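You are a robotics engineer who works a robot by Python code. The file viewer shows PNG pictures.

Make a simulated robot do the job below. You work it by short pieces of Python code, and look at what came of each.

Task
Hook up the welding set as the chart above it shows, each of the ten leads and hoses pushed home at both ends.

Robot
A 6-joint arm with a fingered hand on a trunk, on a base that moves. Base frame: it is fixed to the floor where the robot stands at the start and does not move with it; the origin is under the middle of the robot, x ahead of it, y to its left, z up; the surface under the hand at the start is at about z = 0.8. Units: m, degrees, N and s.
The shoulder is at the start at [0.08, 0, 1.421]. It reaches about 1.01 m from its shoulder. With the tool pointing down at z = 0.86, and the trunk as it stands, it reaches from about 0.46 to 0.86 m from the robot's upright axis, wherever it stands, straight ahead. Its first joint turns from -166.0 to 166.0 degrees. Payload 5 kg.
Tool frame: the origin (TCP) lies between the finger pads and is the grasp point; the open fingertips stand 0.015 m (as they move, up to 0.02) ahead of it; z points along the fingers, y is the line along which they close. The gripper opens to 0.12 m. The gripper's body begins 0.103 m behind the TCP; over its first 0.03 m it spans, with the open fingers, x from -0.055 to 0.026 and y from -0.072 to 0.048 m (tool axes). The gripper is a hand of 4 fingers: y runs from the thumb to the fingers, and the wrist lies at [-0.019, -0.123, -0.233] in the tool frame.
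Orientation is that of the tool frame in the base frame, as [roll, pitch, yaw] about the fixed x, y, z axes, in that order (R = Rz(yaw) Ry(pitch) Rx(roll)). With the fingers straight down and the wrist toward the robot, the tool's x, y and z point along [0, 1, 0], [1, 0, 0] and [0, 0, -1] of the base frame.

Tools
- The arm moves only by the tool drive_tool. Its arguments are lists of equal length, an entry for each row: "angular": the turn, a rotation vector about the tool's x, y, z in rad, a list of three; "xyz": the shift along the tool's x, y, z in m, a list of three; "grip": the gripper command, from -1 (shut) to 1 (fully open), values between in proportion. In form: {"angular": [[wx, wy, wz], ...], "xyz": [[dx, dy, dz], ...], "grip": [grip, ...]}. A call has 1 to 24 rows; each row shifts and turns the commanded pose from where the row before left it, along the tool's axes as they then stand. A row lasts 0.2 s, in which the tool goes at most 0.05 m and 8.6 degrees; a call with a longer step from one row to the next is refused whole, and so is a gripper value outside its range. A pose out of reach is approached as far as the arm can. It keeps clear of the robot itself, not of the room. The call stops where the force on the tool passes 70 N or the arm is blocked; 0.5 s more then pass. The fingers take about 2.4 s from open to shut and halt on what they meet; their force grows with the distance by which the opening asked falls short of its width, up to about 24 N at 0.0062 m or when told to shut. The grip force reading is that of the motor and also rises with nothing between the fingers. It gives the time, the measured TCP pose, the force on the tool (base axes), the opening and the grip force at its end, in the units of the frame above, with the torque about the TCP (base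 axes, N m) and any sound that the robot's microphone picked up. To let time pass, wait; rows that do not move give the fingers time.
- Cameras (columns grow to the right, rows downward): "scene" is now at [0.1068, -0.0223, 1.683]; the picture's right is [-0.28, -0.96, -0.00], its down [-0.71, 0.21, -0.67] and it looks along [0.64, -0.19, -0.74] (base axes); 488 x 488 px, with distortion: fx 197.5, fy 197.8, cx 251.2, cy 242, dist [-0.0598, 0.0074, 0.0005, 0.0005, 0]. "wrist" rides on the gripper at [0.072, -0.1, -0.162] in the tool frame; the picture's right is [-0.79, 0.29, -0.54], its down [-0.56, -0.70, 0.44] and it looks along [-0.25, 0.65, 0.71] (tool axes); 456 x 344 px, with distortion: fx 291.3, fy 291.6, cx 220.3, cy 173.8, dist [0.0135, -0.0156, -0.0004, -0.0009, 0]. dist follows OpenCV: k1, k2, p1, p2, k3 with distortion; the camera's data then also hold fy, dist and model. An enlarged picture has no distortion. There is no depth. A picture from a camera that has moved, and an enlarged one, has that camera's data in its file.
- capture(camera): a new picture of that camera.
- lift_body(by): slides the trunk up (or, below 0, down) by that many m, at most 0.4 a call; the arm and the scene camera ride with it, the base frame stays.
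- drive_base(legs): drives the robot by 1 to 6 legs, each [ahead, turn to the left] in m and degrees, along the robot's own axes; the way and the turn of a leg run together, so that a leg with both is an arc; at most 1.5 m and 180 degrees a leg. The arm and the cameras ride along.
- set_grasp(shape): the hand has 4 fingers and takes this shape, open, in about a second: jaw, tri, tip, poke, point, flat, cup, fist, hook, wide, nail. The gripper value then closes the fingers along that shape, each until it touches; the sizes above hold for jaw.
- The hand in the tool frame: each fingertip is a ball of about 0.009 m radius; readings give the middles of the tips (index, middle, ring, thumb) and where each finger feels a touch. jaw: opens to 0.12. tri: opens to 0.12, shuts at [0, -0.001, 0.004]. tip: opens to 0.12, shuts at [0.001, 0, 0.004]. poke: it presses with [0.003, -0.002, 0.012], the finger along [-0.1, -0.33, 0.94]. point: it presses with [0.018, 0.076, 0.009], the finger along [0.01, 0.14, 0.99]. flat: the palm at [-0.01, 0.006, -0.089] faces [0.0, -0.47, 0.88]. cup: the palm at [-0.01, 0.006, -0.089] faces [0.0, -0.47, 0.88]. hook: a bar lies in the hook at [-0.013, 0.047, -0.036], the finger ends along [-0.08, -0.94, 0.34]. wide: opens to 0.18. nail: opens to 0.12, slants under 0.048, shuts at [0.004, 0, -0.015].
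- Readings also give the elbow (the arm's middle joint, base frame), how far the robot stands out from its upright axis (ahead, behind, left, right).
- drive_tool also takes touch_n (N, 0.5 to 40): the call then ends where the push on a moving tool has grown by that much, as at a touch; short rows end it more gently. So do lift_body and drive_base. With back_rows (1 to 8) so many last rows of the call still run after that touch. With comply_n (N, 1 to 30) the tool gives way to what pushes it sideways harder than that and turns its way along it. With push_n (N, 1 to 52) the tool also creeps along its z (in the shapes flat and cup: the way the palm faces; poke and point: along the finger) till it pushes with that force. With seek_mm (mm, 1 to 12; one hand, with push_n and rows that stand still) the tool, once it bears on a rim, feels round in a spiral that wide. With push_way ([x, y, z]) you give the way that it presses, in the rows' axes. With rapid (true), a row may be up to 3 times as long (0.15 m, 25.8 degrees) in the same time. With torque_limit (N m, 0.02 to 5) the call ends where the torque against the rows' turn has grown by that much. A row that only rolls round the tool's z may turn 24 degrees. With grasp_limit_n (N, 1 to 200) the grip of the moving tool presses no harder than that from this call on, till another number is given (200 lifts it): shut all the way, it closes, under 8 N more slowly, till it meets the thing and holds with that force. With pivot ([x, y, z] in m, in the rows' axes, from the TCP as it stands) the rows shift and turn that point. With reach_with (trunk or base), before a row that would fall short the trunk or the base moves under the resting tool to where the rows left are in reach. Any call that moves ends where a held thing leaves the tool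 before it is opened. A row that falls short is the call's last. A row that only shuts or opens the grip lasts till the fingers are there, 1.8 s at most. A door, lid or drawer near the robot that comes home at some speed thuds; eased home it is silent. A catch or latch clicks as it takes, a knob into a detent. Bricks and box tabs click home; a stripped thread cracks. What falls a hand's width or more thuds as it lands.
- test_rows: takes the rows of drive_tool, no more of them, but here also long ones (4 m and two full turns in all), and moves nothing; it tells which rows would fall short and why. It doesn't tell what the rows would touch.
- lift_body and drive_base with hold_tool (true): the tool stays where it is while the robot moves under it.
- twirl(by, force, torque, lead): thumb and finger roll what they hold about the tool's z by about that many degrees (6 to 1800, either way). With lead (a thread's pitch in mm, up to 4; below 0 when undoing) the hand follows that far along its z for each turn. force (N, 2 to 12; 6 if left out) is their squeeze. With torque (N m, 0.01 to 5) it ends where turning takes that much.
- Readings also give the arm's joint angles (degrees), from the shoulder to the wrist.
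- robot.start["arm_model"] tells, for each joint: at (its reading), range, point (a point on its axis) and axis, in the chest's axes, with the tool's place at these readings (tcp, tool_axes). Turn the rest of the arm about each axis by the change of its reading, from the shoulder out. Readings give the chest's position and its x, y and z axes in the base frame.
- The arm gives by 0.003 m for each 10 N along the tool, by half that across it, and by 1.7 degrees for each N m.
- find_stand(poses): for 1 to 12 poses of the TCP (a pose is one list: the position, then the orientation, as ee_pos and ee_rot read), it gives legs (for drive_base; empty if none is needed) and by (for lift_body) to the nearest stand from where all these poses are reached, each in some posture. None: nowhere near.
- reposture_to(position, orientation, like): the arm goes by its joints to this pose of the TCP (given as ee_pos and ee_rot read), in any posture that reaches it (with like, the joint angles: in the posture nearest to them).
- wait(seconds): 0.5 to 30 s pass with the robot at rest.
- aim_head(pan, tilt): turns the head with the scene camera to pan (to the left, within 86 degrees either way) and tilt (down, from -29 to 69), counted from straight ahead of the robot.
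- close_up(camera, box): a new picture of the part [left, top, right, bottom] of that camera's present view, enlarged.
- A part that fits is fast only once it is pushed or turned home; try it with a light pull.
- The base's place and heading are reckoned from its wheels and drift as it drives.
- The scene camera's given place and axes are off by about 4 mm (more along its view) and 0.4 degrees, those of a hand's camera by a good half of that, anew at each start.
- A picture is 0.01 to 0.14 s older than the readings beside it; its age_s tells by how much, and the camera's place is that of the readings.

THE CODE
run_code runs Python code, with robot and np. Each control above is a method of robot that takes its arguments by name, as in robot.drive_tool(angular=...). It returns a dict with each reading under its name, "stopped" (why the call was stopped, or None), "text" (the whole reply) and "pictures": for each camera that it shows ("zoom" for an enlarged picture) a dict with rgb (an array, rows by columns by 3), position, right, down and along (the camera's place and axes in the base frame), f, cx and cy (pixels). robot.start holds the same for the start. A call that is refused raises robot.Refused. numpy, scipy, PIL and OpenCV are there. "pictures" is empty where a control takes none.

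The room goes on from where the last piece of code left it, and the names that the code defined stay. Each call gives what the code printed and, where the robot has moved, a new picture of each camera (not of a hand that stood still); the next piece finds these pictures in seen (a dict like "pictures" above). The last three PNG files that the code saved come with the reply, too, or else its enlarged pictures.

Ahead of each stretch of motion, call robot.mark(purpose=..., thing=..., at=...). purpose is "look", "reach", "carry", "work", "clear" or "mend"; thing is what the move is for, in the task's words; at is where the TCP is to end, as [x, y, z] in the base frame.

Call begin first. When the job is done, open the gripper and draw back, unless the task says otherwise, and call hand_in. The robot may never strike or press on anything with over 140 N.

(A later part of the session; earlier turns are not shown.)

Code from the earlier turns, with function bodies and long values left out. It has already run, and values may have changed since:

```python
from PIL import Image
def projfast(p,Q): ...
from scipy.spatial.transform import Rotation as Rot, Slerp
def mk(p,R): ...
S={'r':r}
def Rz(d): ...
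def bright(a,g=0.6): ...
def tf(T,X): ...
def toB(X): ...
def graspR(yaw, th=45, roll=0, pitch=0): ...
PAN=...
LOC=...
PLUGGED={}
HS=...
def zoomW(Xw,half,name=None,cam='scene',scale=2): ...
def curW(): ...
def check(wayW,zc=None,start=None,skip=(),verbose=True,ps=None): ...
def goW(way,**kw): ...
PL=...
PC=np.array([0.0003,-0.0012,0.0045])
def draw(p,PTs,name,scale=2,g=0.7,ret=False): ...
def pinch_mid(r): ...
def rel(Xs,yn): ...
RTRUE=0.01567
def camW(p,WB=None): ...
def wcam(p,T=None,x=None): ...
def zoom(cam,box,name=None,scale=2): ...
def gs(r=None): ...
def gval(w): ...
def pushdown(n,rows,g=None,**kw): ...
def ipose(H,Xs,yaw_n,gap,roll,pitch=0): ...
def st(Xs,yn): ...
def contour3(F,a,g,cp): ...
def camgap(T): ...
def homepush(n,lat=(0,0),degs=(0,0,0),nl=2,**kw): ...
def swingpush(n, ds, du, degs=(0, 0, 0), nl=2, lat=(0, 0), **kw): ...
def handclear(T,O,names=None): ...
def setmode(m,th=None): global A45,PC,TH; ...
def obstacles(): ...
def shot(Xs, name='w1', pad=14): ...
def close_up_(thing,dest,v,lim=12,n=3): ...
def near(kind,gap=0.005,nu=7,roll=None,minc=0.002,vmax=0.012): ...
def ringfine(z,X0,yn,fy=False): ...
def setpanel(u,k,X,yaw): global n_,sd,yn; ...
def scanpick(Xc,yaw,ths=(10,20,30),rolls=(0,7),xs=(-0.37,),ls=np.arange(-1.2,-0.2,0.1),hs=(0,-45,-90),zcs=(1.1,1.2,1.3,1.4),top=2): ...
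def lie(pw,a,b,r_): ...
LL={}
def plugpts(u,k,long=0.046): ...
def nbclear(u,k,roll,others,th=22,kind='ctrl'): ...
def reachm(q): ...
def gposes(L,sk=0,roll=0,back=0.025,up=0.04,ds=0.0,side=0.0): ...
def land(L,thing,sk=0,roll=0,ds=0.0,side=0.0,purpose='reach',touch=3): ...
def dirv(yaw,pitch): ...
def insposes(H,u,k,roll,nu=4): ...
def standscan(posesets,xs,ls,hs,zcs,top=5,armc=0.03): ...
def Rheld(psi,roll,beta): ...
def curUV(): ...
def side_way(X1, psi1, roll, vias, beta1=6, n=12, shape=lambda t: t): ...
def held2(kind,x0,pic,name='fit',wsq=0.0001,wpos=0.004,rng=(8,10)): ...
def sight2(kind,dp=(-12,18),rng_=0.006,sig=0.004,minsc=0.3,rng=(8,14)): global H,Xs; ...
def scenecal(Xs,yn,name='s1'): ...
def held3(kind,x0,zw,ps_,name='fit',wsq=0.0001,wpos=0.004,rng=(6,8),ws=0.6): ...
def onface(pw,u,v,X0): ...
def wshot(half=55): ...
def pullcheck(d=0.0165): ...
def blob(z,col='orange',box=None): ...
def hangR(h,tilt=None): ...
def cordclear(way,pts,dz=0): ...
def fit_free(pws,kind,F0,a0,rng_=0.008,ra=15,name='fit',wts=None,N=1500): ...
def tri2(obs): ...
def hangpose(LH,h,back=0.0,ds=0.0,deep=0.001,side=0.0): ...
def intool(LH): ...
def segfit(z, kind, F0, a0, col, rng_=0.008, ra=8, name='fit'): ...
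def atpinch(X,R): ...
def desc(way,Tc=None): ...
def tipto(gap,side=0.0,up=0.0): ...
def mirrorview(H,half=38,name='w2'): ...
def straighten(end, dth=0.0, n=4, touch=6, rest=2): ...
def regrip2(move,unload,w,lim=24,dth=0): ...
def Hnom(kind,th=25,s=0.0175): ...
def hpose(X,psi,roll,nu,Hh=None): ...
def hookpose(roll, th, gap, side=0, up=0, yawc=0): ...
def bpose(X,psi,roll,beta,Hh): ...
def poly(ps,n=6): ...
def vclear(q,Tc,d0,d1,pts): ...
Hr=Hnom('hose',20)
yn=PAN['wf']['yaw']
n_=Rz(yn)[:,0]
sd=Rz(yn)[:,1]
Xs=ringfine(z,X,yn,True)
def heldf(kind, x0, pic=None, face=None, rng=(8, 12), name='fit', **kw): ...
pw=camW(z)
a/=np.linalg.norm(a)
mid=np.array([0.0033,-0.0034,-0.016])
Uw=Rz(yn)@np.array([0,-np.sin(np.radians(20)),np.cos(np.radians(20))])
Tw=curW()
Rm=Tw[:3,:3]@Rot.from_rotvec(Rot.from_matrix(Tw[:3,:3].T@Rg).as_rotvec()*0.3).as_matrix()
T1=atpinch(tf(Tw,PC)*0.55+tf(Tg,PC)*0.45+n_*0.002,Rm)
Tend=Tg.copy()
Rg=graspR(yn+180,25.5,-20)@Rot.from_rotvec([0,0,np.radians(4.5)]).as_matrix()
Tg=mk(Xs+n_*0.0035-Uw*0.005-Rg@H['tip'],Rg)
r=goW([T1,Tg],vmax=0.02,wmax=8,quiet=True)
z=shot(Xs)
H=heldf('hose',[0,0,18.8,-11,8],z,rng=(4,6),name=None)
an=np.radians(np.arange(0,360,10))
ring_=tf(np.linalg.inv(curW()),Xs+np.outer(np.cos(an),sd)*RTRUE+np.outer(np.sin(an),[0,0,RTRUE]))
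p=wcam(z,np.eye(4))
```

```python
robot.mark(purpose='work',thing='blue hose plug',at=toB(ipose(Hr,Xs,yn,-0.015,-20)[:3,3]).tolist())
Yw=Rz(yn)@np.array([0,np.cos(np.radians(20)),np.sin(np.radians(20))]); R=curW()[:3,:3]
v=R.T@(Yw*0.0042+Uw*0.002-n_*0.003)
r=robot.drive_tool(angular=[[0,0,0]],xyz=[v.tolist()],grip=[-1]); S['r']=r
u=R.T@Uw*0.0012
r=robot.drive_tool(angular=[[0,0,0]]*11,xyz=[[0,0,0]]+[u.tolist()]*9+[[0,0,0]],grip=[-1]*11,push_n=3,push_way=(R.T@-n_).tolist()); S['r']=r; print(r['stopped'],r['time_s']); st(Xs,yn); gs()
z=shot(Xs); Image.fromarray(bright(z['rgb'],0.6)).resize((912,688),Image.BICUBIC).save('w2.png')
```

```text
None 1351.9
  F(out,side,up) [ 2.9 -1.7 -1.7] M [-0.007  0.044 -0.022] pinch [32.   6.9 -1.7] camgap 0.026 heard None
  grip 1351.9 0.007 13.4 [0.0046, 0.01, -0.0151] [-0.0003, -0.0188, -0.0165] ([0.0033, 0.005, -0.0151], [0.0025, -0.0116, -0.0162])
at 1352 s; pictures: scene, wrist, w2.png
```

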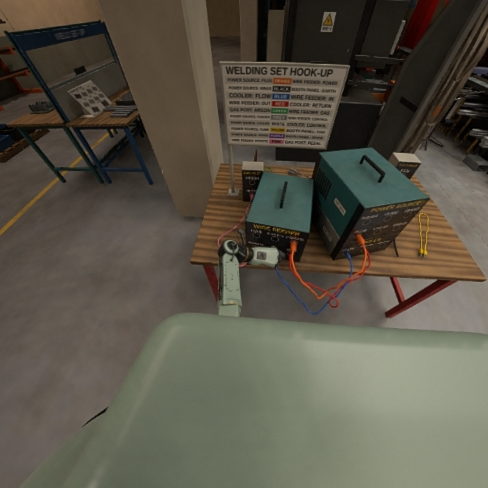

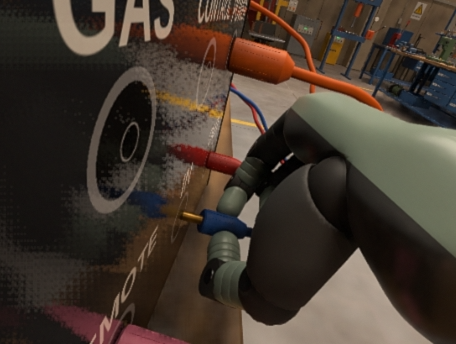

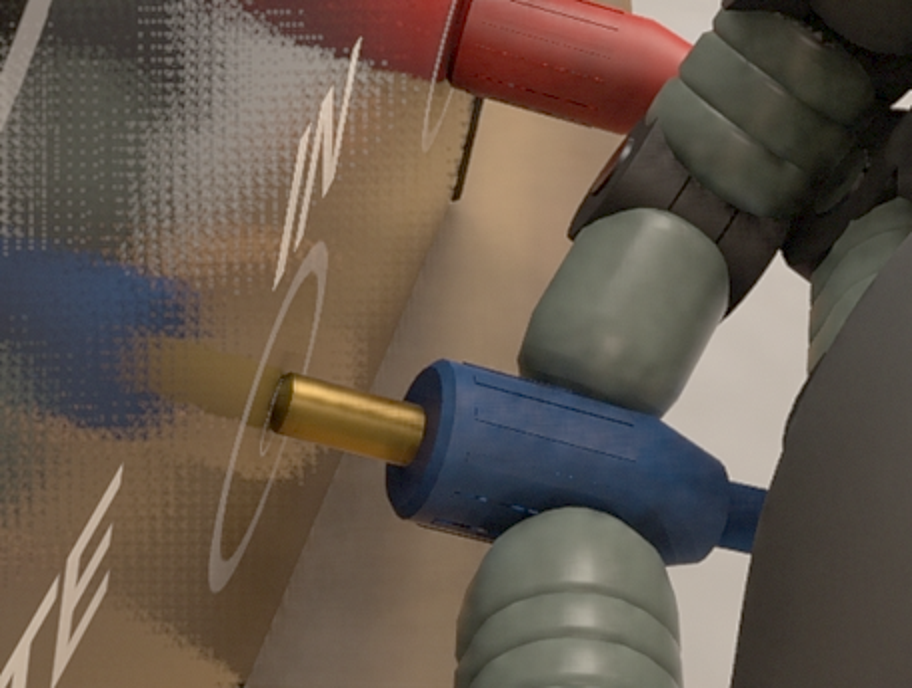

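```python
R=curW()[:3,:3]; u=R.T@Rz(yn)@np.array([0,-0.0012,0.0001])
r=robot.drive_tool(angular=[[0,0,0]]*7,xyz=[u.tolist()]*5+[[0,0,0]]*2,grip=[-1]*7,push_n=4,push_way=(R.T@-n_).tolist()); S['r']=r; print(r['stopped'],r['time_s']); st(Xs,yn); gs()
z=shot(Xs); Image.fromarray(bright(z['rgb'],0.6)).resize((912,688),Image.BICUBIC).save('w2.png')
```

```text
None 1353.6
  F(out,side,up) [ 3.3  1.8 -2.8] M [0.029 0.067 0.066] pinch [29.5  1.8 -1.4] camgap 0.023 heard None
  grip 1353.6 0.0056 14.0 [0.005, 0.0107, -0.013] [0.0006, -0.0183, -0.0147] ([0.0037, 0.0051, -0.014], [0.0026, -0.0115, -0.0151])
at 1354 s; pictures: scene, wrist, w2.png
```

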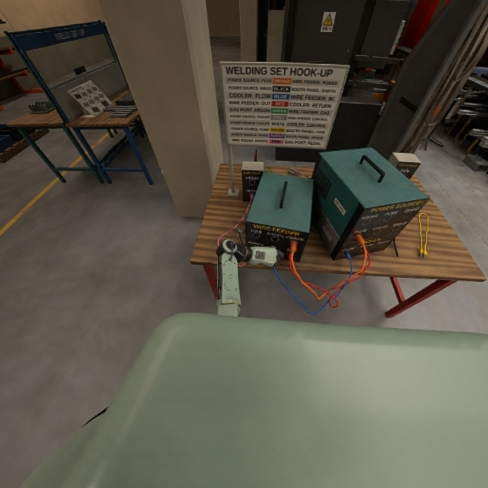

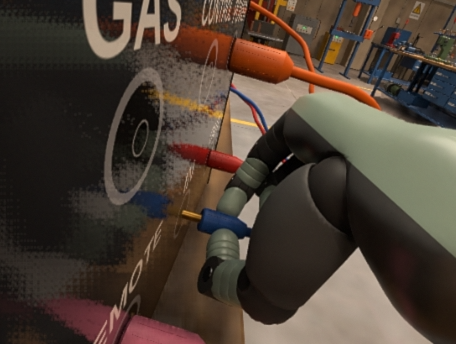

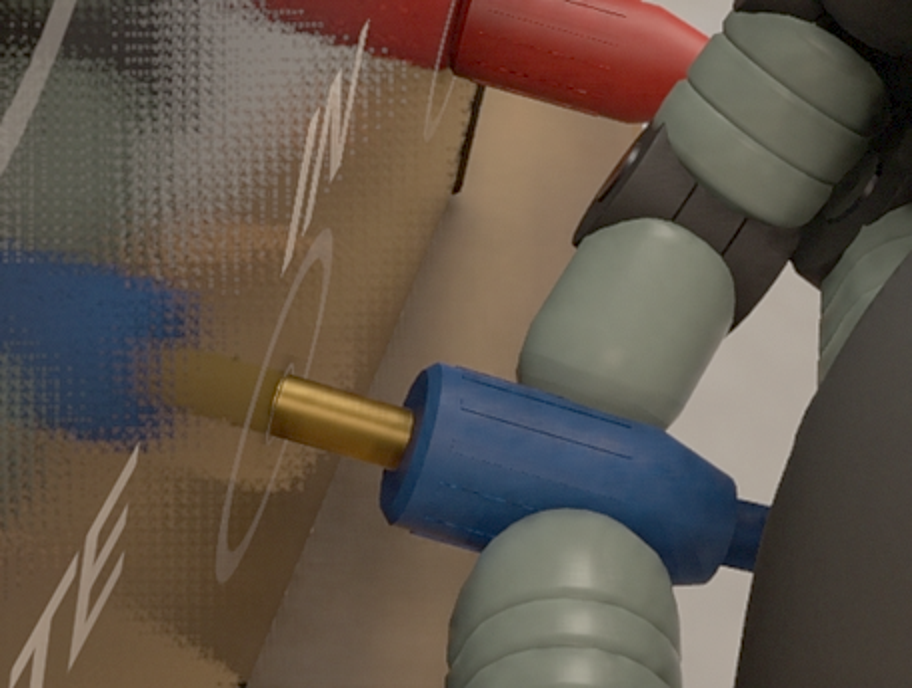

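```python
R=curW()[:3,:3]; u=R.T@Rz(yn)@np.array([0,-0.0011,0.0013])
r=robot.drive_tool(angular=[[0,0,0]]*7,xyz=[u.tolist()]*3+[[0,0,0]]*4,grip=[-1]*7,push_n=7,push_way=(R.T@-n_).tolist()); S['r']=r; print(r['stopped'],r['time_s']); st(Xs,yn); gs()
z=shot(Xs); Image.fromarray(bright(z['rgb'],0.6)).resize((912,688),Image.BICUBIC).save('w2.png')
```

```text
None 1355.2
  F(out,side,up) [ 5.3  2.9 -3.8] M [-0.027  0.111  0.071] pinch [29.8 -0.4  2. ] camgap 0.023 heard None
  grip 1355.2 0.0061 14.2 [0.0049, 0.0117, -0.0136] [0.0013, -0.0184, -0.0164] ([0.004, 0.0057, -0.0139], [0.003, -0.011, -0.0149])
at 1355 s; pictures: scene, wrist, w2.png
```

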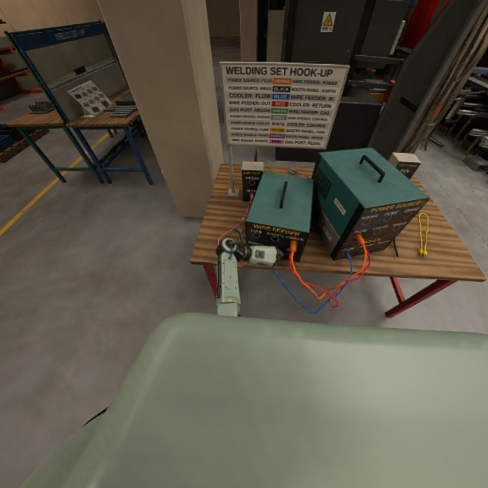

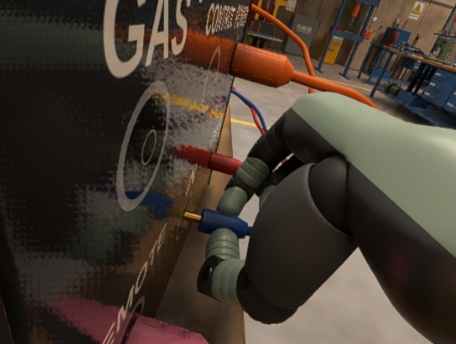

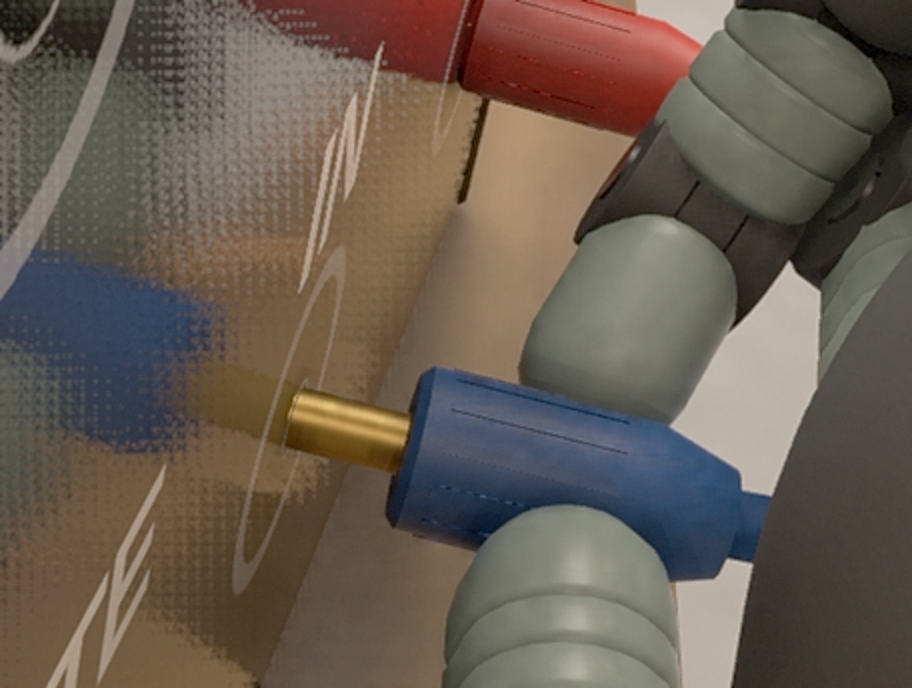

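```python
r=homepush(11,(-0.8,1.0),(0,0,3,3,-3,-3,3,0)); gs()
z=shot(Xs); Image.fromarray(bright(z['rgb'],0.6)).resize((912,688),Image.BICUBIC).save('w2.png'); print((tf(curW(),HS[12,:3])-Xs)@sd)
```

```text
None 1357.0
  F(out,side,up) [ 8.2  1.4 -2.1] M [0.002 0.087 0.   ] pinch [25.4 -1.5  4.8] camgap 0.018 heard None
  grip 1357.0 0.0069 13.7 [0.0058, 0.0101, -0.0148] [0.001, -0.0171, -0.0166] ([0.0049, 0.0062, -0.0154], [0.0018, -0.01, -0.0159])
-0.14463523224436267
at 1357 s; pictures: scene, wrist, w2.png
```

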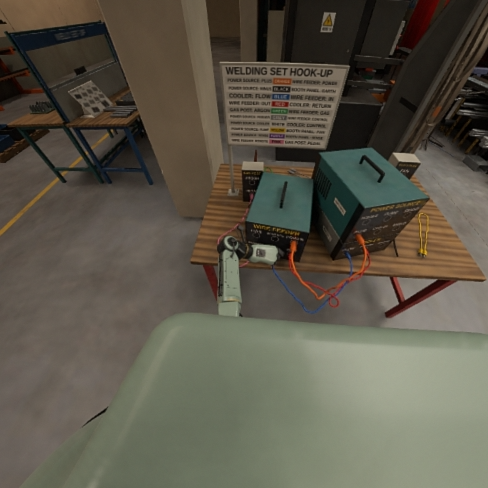

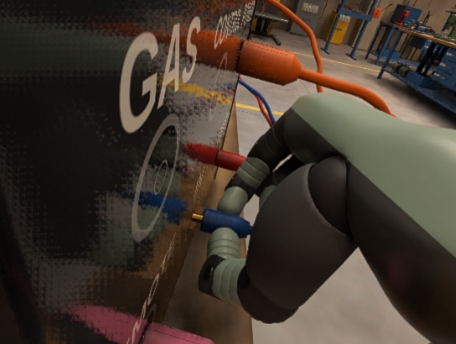

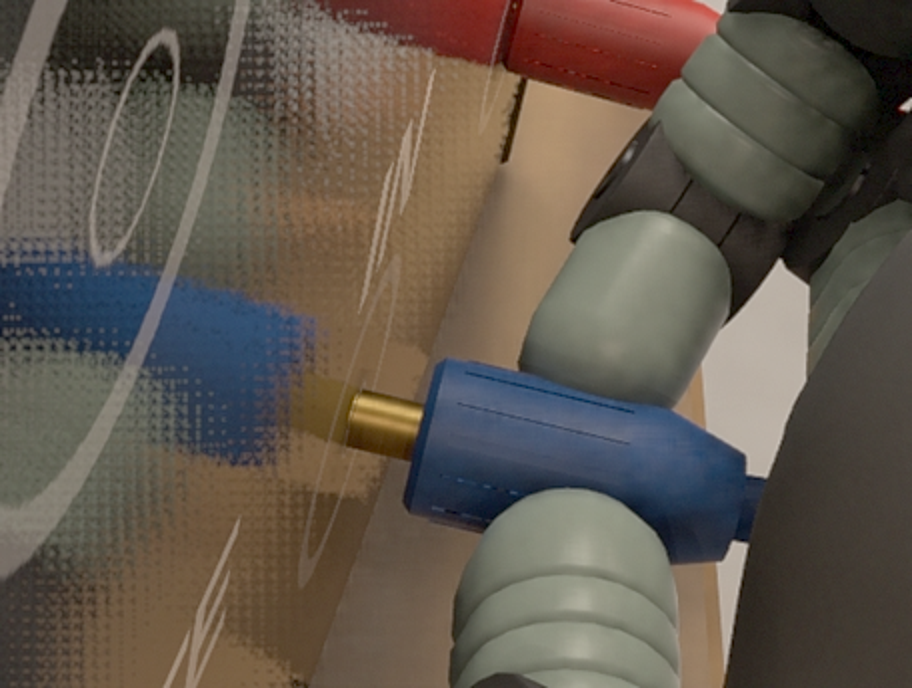

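```python
def regrip3(move,unload,w,lim=24,dth=0,dz=0):
    R=curW()[:3,:3]; g0=S['grip']; go_=gval(w); M=R.T@Rz(yn); mid=pinch_mid(S['r'])
    xyz=[M@[unload,0,0],np.zeros(3),M@(np.array(move)/1000),np.zeros(3),np.zeros(3),np.zeros(3)]; ang=[[0,0,0]]*2+[[0,np.radians(dth),np.radians(dz)]]+[[0,0,0]]*3
    r=robot.drive_tool(angular=ang,xyz=[v.tolist() for v in xyz],grip=[g0,go_,go_,go_,-1,-1],grasp_limit_n=lim,pivot=mid.tolist()); S['r']=r; S['grip']=-1
    print('regrip',r['stopped'],r['time_s']); st(Xs,yn); gs(); return r
def wpic():
    z=shot(Xs); Image.fromarray(bright(z['rgb'],0.6)).resize((912,688),Image.BICUBIC).save('w2.png')
r=regrip3((1.5,1.0,-3.0),0.003,0.021,dth=1.5,dz=-6); wpic()
```

```text
regrip None 1360.6
  F(out,side,up) [0.7 0.8 0.2] M [-0.002  0.017 -0.146] pinch [24.5 -0.2  3.3] camgap 0.035 heard None
  grip 1360.6 0.0105 23.9 [0.0082, 0.0124, -0.0148] [0.0047, -0.0156, -0.0174] ([0.0094, 0.0063, -0.0134], [0.0038, -0.0089, -0.0178])
at 1361 s; pictures: scene, wrist, w2.png
```

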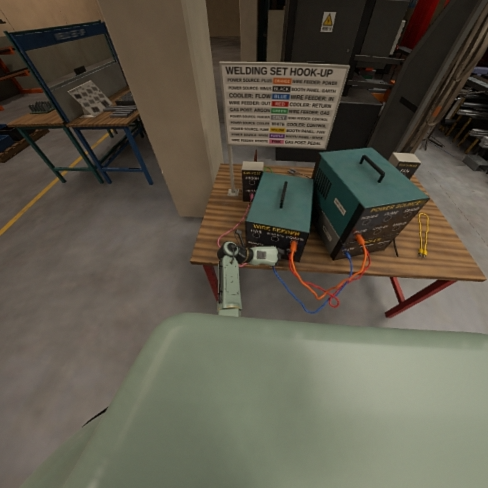

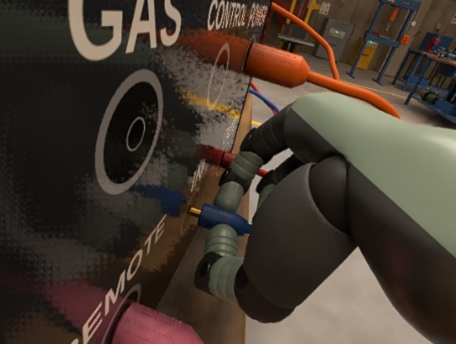

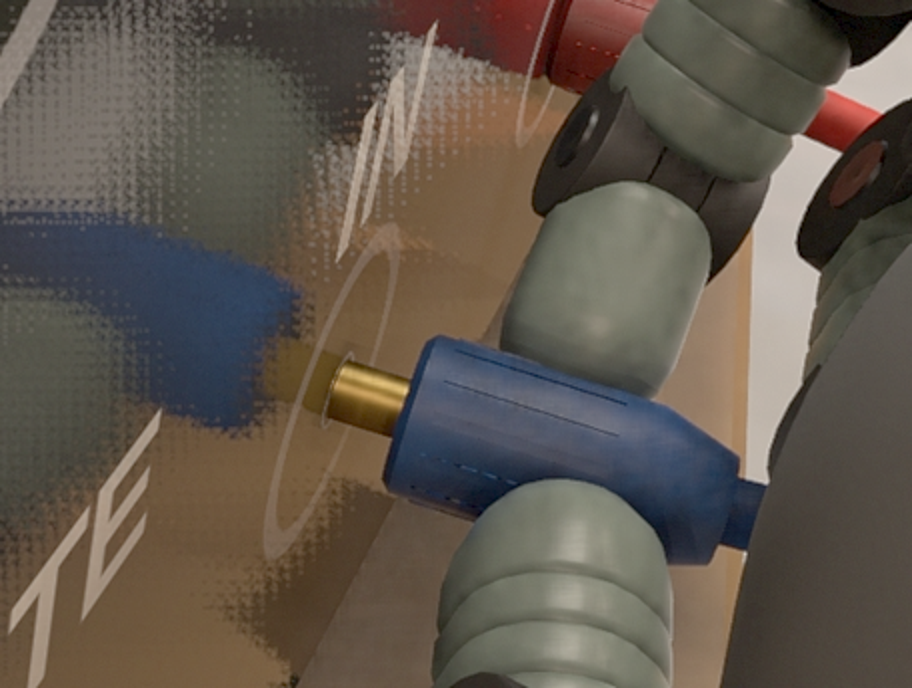

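```python
import inspect
st(Xs,yn); gs(); print(Xs,yn,n_,sd)
robot.mark(purpose='work',thing='blue hose plug into wire feeder IN',at=toB(curW()[:3,3]-n_*0.006).tolist())
r=swingpush(23,-4,0.5,(0,0,4,4,-4,-4,0)); gs(); print(r['text'][:600])
```

```text
F(out,side,up) [0.7 0.8 0.2] M [-0.002  0.017 -0.147] pinch [24.7  0.3  3.6] camgap 0.035 heard None
  grip 1360.6 0.0105 23.9 [0.0082, 0.0124, -0.0148] [0.0047, -0.0156, -0.0174] ([0.0094, 0.0063, -0.0134], [0.0038, -0.0089, -0.0178])
[ 0.848  -1.0821  0.8579] -9.7 [ 0.9857 -0.1685 -0.    ] [0.1685 0.9857 0.    ]
   None 1362.3
  F(out,side,up) [19.1  0.9 -0.6] M [-0.001  0.152 -0.037] pinch [19.4 -2.   3.1] camgap 0.015 heard None
  grip 1362.3 0.011 24.3 [0.0062, 0.0119, -0.0147] [-0.0006, -0.0146, -0.0185] ([0.0066, 0.0067, -0.0146], [-0.0004, -0.0091, -0.0181])
time_s: 1362.3
ee_pos: [0.9218, -0.5148, 0.8461]
ee_rot: [160.2, -24.9, 143.8]
force: [14.8, -12.1, -0.6]
torque: [0.24, 0.28, 0.03]
grip_width: 0.011
gripper_force: 24.3
shape: nail
fingertips: [[0.0062, 0.0119, -0.0147], [-0.0109, -0.0027, -0.0691], [-0.0332, -0.0051, -0.078], [-0.0006, -0.0146, -0.0185]]
touch: [[0.0066, 0.0067, -0.0146], -, -, [-0.0004, -0.0091, -0.0181]]
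joint angles: [79.9, 23.4, 0.0, 68.1, -60.1, -88.6, 116.3]
elbow: [1.194, -0.8623, 1.0317]
joints allow a turn about the tool's z of: [60.0, -270.0]
trunk travel left (down, up): [-0.665, 0.175]
robot x, y, heading: [1.42
at 1362 s; pictures: scene, wrist
```

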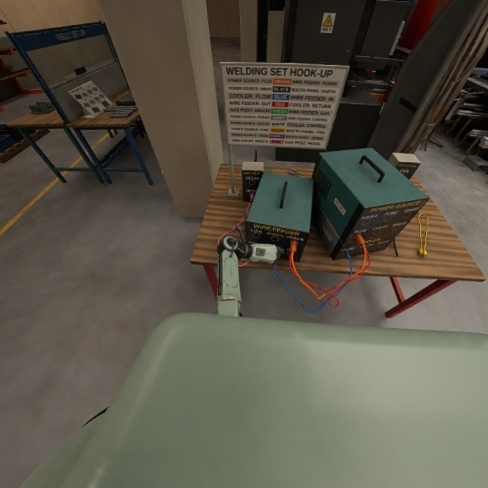

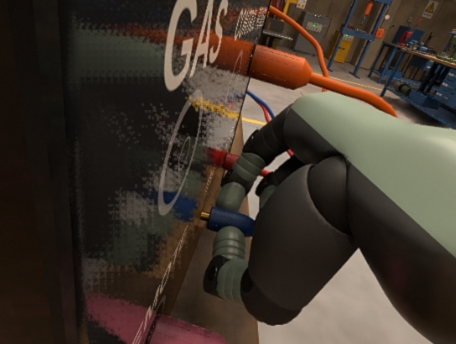

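```python
z=robot.close_up(camera='wrist',box=[160,170,280,270])
```

```text
at 1362 s; pictures: 1456_zoom.png
```

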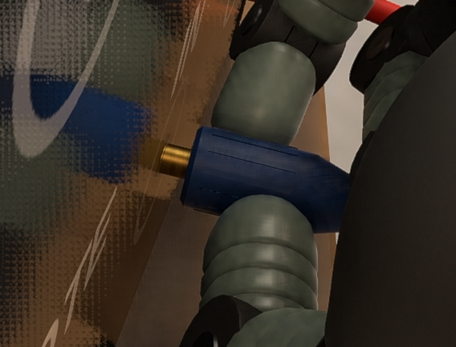

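```python
Tw=curW(); print(Tw.round(3)); print(Rz(-yn)@Tw[:3,:3])
```

```text
[[-0.905  0.204 -0.373  0.864]
 [ 0.06   0.929  0.364 -1.08 ]
 [ 0.421  0.307 -0.853  0.846]
 [ 0.     0.     0.     1.   ]]
[[-0.9022  0.0449 -0.4289]
 [-0.0934  0.9506  0.2961]
 [ 0.421   0.3073 -0.8534]]
at 1362 s; pictures: none, as the robot has not moved
```

```python
z=zoom('wrist',[170,180,270,255]); pw=wcam(z,curW())
print(pw['position'])
LH=fit_free([pw],'hose',Xs+n_*0.006,-n_,rng_=0.004,ra=8)
print(Rz(-yn)@(LH['F']-Xs)*1000, np.degrees(np.arcsin((Rz(-yn)@LH['a'])[1:]))); intool(LH)
```

```text
[ 0.8355 -1.2363  0.9866]
free F [ 0.8525 -1.0849  0.86  ] a [-0.996  0.091  0.02 ] score 0.57 others [(0.57, [-2.0, -2.0, 4.0]), (0.54, [-0.0, 24.0, -17.0]), (0.54, [-0.0, 24.0, -17.0]), (0.54, [-0.0, 24.0, -17.0])]
[ 4.902  -1.9991  2.1226] [-4.4992  1.1491]
axis off pinch: y 0.9 up(toward palm) -1.2, behind face 14.0 yaw -6.7 th_eff 22.9
at 1362 s; pictures: fit.png
```

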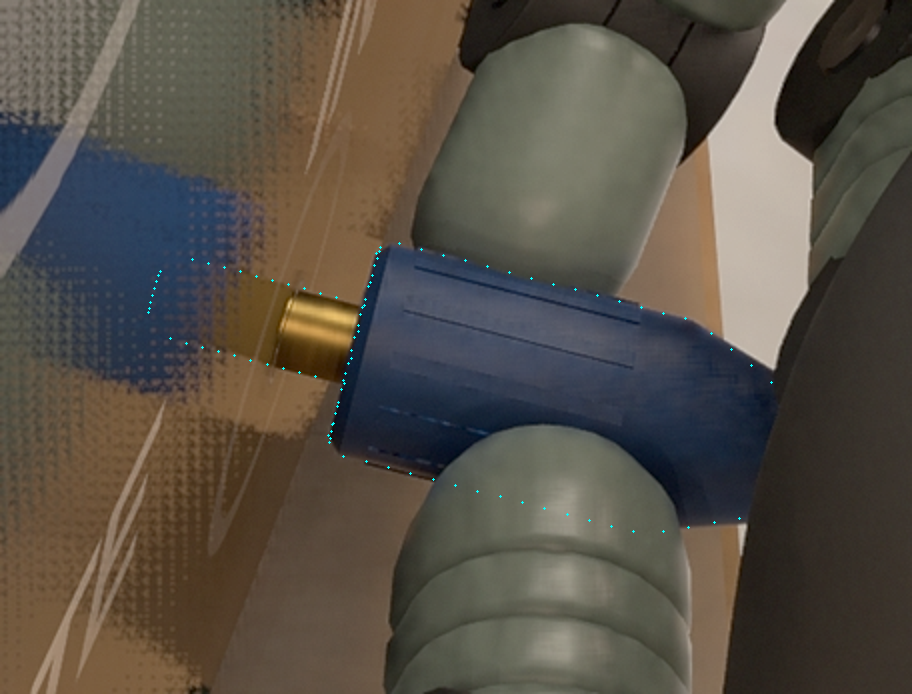

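```python
r=swingpush(21,-1.5,-4.5,(0,0,0,3,-3,0),nl=3); gs()
z=zoom('wrist',[170,180,270,255])
```

```text
None 1363.9
  F(out,side,up) [19.8  1.3  0.6] M [ 0.004  0.047 -0.063] pinch [18.9 -1.5  3.1] camgap 0.021 heard None
  grip 1363.9 0.0115 23.4 [0.0067, 0.0121, -0.0165] [-0.0016, -0.015, -0.0188] ([0.0073, 0.0073, -0.0142], [-0.0002, -0.0093, -0.018])
at 1364 s; pictures: scene, wrist, 1459_zoom.png
```

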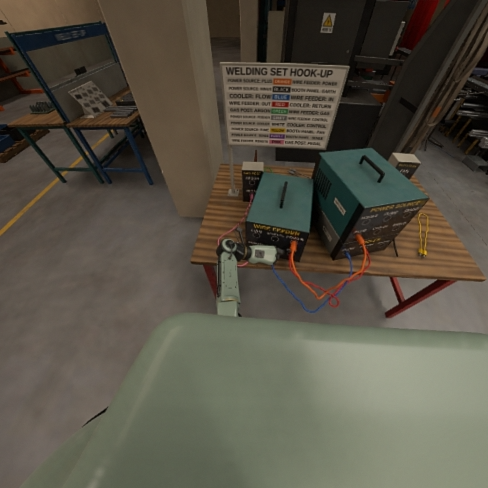

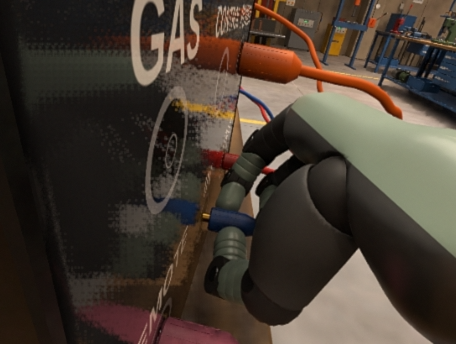

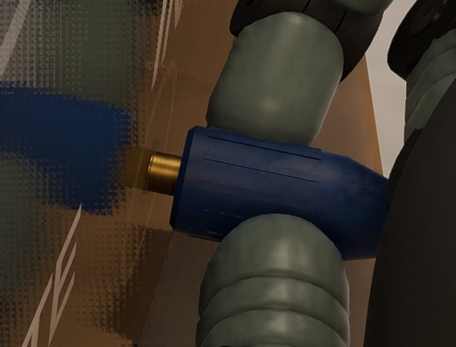

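```python
r=swingpush(24,-2.8,-2,(0,0,0,3,-3,0),nl=3); gs()
z=zoom('wrist',[170,180,270,255])
```

```text
None 1365.4
  F(out,side,up) [24.6  1.7  1.1] M [-0.032 -0.019  0.01 ] pinch [13.6 -3.1  2.7] camgap 0.012 heard snap
  grip 1365.4 0.0114 24.2 [0.0067, 0.0121, -0.0165] [-0.0016, -0.015, -0.0188] ([0.0068, 0.0066, -0.0149], [0.0, -0.0078, -0.0179])
at 1365 s; pictures: scene, wrist, 1462_zoom.png
```

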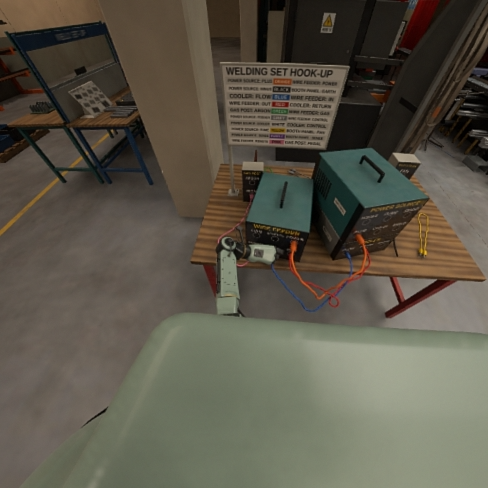

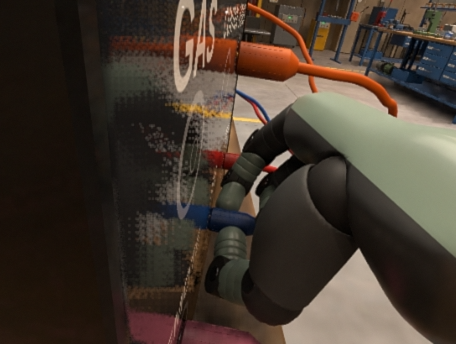

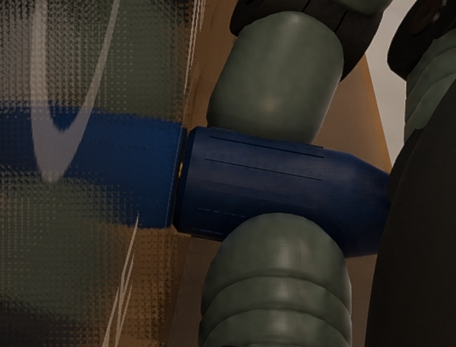

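```python
pullcheck(0.0135); st(Xs,yn); gs()
z=zoom('wrist',[170,180,270,255])
```

```text
None 1366.3 TCP W [ 0.8587 -1.0807  0.8462] {}
  F W [-3.2  3.   3.8] T W [-0.051 -0.068  0.06 ] tips [0.0048, 0.0129, -0.015] [-0.0008, -0.0159, -0.0176]
pull 3.7 N, pinch moved 0.8 mm None
  F(out,side,up) [-3.7  2.4  3.8] M [ 0.001 -0.072  0.096] pinch [15.8 -3.5  2.6] camgap 0.014 heard None
  grip 1366.3 0.0093 24.4 [0.0048, 0.0129, -0.015] [-0.0008, -0.0159, -0.0176] ([0.0045, 0.007, -0.0154], [0.0012, -0.0092, -0.0175])
at 1366 s; pictures: scene, wrist, 1465_zoom.png
```

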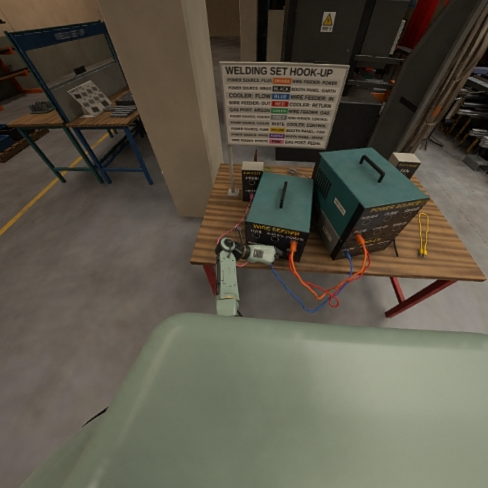

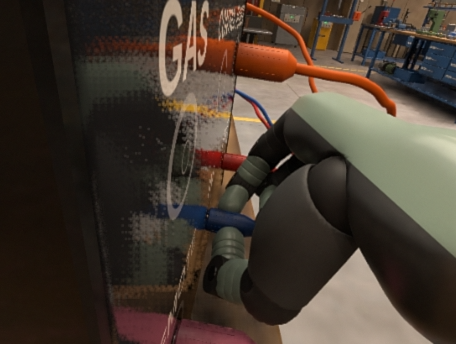

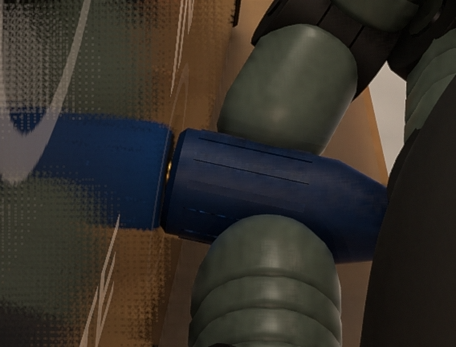

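```python
pullcheck(0.003); st(Xs,yn); gs()
z=zoom('wrist',[170,180,270,255])
print(PLUGGED.keys()); print(LL)
```

```text
None 1367.2 TCP W [ 0.8602 -1.0822  0.8454] {}
  F W [-5.6  3.3  2.9] T W [-0.072 -0.129 -0.04 ] tips [0.0081, 0.0134, -0.0143] [0.0007, -0.0145, -0.0177]
pull 6.1 N, pinch moved -2.3 mm None
  F(out,side,up) [-6.1  2.3  2.9] M [-0.015 -0.097  0.   ] pinch [14.8 -3.7  2.4] camgap 0.015 heard None
  grip 1367.2 0.0077 24.3 [0.0081, 0.0134, -0.0143] [0.0007, -0.0145, -0.0177] ([0.0076, 0.0068, -0.014], [0.0032, -0.0078, -0.0166])
dict_keys(['bp EARTH', 'ps RETURN', 'wf OUT', 'gp PEDAL', 'wf REMOTE', 'wf POWER', 'ps PLUS', 'ps FLOW'])
{'or1': {'F': array([ 0.2211, -1.0167,  0.8125]), 'a': array([-0.0532, -0.9986,  0.    ]), 'yaw': np.float64(-93.05061846990436), 'kind': 'power'}, 'or2': {'F': array([ 0.1452, -1.0178,  0.8125]), 'a': array([-0.1705, -0.9854,  0.    ]), 'yaw': np.float64(-99.81501724259704), 'kind': 'power'}, 'wh1': {'F': array([ 0.3102, -0.9467,  0.8102]), 'a': array([-0.0999, -0.995 ,  0.    ]), 'yaw': np.float64(-95.7340645301622), 'kind': 'ctrl'}, 'wh2': {'F': array([ 0.2667, -0.9416,  0.8102]), 'a': array([-0.0984, -0.9951,  0.    ]), 'yaw': np.float64(-95.64856104134383), 'kind': 'ctrl'}, 'gy1': {'F': array([ 0.1005, -0.9647,  0.8102]), 'a': array([-0.4986, -0.8668,  0.    ]), 'yaw': np.float64(-119.91035201588562), 'kind': 'ctrl'}, 'gy2': {'F': array([ 0.0624, -0.942 ,  0.8102]), 'a': array([-0.5463, -0.8376,  0.    ]), 'yaw': np.float64(-123.11168165550204), 'kind': 'ctrl'}, 'gr1': {'F': array([ 0.3953, -1.0268,  0.8085]), 'a': array([0.9638, 0.2666, 0.    ]), 'yaw': np.float64(15.460714108290285), 'kind': 'hose'}, 'gr2': {'F': array([ 0.4055, -1.0705,  0.8085]), 'a': array([0.9692, 0.2463, 0.    ]), 'yaw': np.float64(14.258327303326833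), 'kind': 'hose'}, 'bl1': {'F': array([ 0.1318, -0.5838,  0.8085]), 'a': array([-0.1566,  0.9877,  0.    ]), 'yaw': np.float64(99.00962245144467), 'kind': 'hose'}, 'bl2': {'F': array([ 0.089 , -0.5925,  0.8085]), 'a': array([-0.2322,  0.9727,  0.    ]), 'yaw': np.float64(103.42819112317282), 'kind': 'hose'}}
at 1367 s; pictures: scene, wrist, 1468_zoom.png
```

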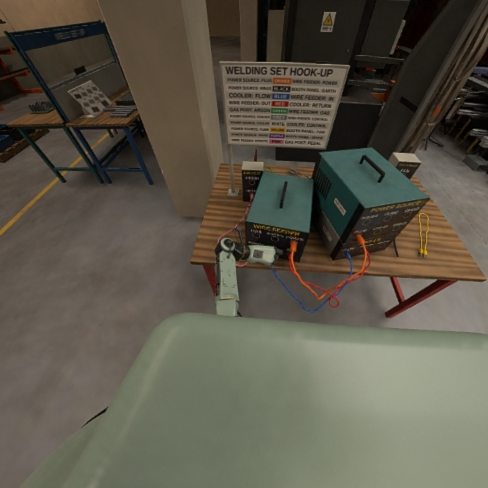

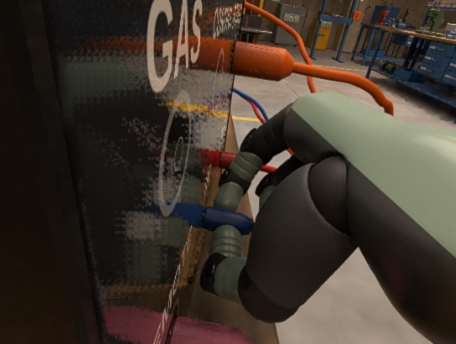

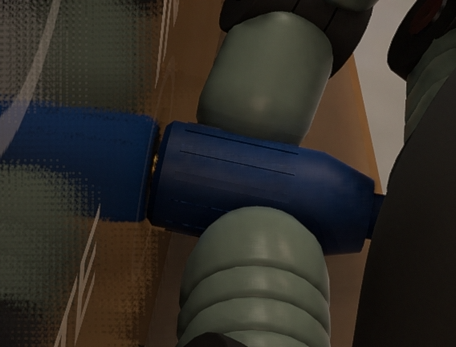

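```python
print(LOC); print(PAN); print(PL)
O=obstacles()
for k,v in O.items(): print(k, [np.round(x,3) if not isinstance(x,str) else x for x in v] if isinstance(v,(list,tuple)) else v)
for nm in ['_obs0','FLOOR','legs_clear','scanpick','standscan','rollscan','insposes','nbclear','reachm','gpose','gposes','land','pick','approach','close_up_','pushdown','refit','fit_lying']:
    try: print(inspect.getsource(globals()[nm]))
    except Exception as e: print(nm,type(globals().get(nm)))
```

```text
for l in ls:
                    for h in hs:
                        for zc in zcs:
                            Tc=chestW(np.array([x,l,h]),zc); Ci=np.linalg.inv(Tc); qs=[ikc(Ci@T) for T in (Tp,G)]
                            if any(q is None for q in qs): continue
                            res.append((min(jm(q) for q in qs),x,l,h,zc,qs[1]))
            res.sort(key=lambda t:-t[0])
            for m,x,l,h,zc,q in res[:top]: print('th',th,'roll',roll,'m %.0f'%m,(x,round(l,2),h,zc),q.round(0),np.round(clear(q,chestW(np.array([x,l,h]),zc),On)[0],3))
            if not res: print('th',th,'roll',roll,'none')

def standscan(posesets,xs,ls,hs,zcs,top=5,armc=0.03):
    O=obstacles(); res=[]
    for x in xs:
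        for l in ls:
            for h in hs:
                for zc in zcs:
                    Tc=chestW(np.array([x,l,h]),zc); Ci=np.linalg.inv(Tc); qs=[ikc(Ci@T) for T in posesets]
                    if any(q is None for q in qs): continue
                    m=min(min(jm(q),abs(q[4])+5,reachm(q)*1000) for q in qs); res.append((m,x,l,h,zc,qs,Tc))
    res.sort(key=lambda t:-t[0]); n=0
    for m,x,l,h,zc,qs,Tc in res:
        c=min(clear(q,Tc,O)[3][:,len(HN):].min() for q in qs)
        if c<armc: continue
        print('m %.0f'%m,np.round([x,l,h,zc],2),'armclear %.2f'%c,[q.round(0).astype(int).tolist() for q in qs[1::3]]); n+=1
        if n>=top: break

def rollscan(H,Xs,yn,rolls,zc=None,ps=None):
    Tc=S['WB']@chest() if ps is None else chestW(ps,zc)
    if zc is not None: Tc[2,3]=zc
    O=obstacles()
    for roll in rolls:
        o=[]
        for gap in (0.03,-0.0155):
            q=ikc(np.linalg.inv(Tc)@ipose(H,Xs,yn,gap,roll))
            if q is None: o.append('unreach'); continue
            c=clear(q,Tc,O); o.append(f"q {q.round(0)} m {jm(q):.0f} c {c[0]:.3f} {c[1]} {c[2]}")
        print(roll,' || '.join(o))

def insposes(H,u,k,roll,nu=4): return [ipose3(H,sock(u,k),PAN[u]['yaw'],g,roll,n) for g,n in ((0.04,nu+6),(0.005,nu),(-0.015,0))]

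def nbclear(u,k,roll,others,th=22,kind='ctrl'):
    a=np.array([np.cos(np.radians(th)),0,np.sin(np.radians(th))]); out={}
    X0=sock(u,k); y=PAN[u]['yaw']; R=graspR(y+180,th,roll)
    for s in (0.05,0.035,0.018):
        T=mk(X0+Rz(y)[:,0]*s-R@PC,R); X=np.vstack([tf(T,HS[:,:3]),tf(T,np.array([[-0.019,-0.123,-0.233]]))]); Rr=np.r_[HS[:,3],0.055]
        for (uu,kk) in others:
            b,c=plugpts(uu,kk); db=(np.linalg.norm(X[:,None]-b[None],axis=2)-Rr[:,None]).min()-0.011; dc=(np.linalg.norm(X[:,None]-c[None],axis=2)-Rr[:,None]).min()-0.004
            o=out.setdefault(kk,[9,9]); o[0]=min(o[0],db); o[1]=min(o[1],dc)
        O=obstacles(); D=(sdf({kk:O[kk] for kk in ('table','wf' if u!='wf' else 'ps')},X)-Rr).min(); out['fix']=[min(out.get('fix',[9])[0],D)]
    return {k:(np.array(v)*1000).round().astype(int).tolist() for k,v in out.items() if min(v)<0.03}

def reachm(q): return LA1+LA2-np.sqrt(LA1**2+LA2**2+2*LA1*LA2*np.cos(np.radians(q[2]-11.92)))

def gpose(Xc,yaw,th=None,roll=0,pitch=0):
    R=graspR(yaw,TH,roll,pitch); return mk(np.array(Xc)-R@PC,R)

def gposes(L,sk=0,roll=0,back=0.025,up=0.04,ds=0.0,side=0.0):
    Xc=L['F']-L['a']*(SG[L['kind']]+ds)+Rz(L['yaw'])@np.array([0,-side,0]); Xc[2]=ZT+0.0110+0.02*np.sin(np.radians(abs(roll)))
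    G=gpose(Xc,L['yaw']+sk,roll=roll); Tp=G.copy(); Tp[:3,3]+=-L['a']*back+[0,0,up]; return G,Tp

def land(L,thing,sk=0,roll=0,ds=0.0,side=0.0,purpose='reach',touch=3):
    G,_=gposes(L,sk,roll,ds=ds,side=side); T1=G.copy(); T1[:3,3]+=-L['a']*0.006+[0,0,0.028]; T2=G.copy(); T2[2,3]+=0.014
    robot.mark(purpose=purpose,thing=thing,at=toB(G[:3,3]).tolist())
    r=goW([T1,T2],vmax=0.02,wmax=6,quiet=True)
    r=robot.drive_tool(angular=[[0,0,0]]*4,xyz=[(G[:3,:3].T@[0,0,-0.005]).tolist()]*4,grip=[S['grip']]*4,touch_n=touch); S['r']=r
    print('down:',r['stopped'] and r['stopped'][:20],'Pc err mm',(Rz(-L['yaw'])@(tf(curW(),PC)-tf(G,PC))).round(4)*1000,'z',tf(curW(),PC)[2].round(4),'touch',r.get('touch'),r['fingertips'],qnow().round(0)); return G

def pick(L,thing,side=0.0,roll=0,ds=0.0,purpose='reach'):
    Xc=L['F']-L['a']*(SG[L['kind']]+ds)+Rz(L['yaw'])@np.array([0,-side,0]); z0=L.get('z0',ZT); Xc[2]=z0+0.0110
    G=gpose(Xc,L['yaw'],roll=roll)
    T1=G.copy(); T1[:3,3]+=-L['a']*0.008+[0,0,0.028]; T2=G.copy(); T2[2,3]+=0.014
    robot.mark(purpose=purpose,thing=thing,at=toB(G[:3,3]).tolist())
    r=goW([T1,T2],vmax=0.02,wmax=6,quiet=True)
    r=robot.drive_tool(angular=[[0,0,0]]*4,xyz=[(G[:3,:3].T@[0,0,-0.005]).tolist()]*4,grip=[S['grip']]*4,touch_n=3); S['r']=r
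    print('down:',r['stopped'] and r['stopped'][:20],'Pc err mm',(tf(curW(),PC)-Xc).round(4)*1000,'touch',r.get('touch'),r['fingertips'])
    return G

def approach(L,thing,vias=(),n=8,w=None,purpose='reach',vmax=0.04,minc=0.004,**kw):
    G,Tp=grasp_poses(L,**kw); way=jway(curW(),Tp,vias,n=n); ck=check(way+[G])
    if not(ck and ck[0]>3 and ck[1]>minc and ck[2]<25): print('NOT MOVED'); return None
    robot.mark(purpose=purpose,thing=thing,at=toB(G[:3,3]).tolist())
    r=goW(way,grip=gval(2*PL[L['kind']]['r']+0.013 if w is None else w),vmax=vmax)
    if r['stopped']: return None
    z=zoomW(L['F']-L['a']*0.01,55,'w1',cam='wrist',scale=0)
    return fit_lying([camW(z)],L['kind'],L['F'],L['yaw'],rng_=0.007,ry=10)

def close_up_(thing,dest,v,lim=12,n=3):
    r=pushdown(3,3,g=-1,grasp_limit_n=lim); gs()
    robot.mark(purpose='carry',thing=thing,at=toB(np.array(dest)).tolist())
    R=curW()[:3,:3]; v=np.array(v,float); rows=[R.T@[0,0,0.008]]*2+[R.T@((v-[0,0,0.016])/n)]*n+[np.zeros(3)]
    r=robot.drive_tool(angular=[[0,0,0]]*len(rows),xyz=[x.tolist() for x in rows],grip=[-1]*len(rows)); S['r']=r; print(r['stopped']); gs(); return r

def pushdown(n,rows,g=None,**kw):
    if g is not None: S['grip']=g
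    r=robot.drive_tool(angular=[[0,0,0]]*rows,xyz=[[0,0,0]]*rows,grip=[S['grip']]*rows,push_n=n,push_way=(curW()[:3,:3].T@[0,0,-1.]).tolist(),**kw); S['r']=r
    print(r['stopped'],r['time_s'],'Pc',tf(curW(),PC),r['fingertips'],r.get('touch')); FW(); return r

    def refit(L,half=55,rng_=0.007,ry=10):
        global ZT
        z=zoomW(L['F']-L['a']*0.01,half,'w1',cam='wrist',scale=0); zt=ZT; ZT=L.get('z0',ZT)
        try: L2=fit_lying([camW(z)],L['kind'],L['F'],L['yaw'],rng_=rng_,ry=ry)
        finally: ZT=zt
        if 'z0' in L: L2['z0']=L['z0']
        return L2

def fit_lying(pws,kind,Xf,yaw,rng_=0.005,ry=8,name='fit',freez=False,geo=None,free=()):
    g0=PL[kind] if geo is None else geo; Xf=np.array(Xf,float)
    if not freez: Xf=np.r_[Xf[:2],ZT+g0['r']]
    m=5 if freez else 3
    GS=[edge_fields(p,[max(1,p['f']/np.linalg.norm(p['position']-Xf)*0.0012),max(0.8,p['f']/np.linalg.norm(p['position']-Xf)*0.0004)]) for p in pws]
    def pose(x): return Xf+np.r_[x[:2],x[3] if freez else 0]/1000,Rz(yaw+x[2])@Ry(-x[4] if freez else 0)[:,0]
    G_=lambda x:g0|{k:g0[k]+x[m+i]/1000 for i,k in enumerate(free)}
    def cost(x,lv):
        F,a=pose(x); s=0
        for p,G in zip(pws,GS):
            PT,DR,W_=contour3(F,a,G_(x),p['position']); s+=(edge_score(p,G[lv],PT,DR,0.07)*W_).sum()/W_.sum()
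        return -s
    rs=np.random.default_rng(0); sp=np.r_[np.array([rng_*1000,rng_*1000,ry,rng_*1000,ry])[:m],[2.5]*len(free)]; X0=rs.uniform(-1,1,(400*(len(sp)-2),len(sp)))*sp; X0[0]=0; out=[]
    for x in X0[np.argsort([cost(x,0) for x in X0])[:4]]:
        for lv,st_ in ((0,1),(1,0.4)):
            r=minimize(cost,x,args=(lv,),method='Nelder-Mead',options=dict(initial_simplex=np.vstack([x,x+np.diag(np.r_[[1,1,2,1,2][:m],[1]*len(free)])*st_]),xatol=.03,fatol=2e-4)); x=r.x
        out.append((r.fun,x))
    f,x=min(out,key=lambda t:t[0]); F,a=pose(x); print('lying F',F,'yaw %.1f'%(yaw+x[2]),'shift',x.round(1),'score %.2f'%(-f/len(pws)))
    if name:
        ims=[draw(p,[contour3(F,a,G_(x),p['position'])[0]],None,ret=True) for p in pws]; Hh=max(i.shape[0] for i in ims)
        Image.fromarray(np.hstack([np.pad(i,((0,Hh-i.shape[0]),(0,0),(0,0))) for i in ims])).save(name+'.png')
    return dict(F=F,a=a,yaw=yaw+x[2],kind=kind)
at 1367 s; pictures: none, as the robot has not moved
```

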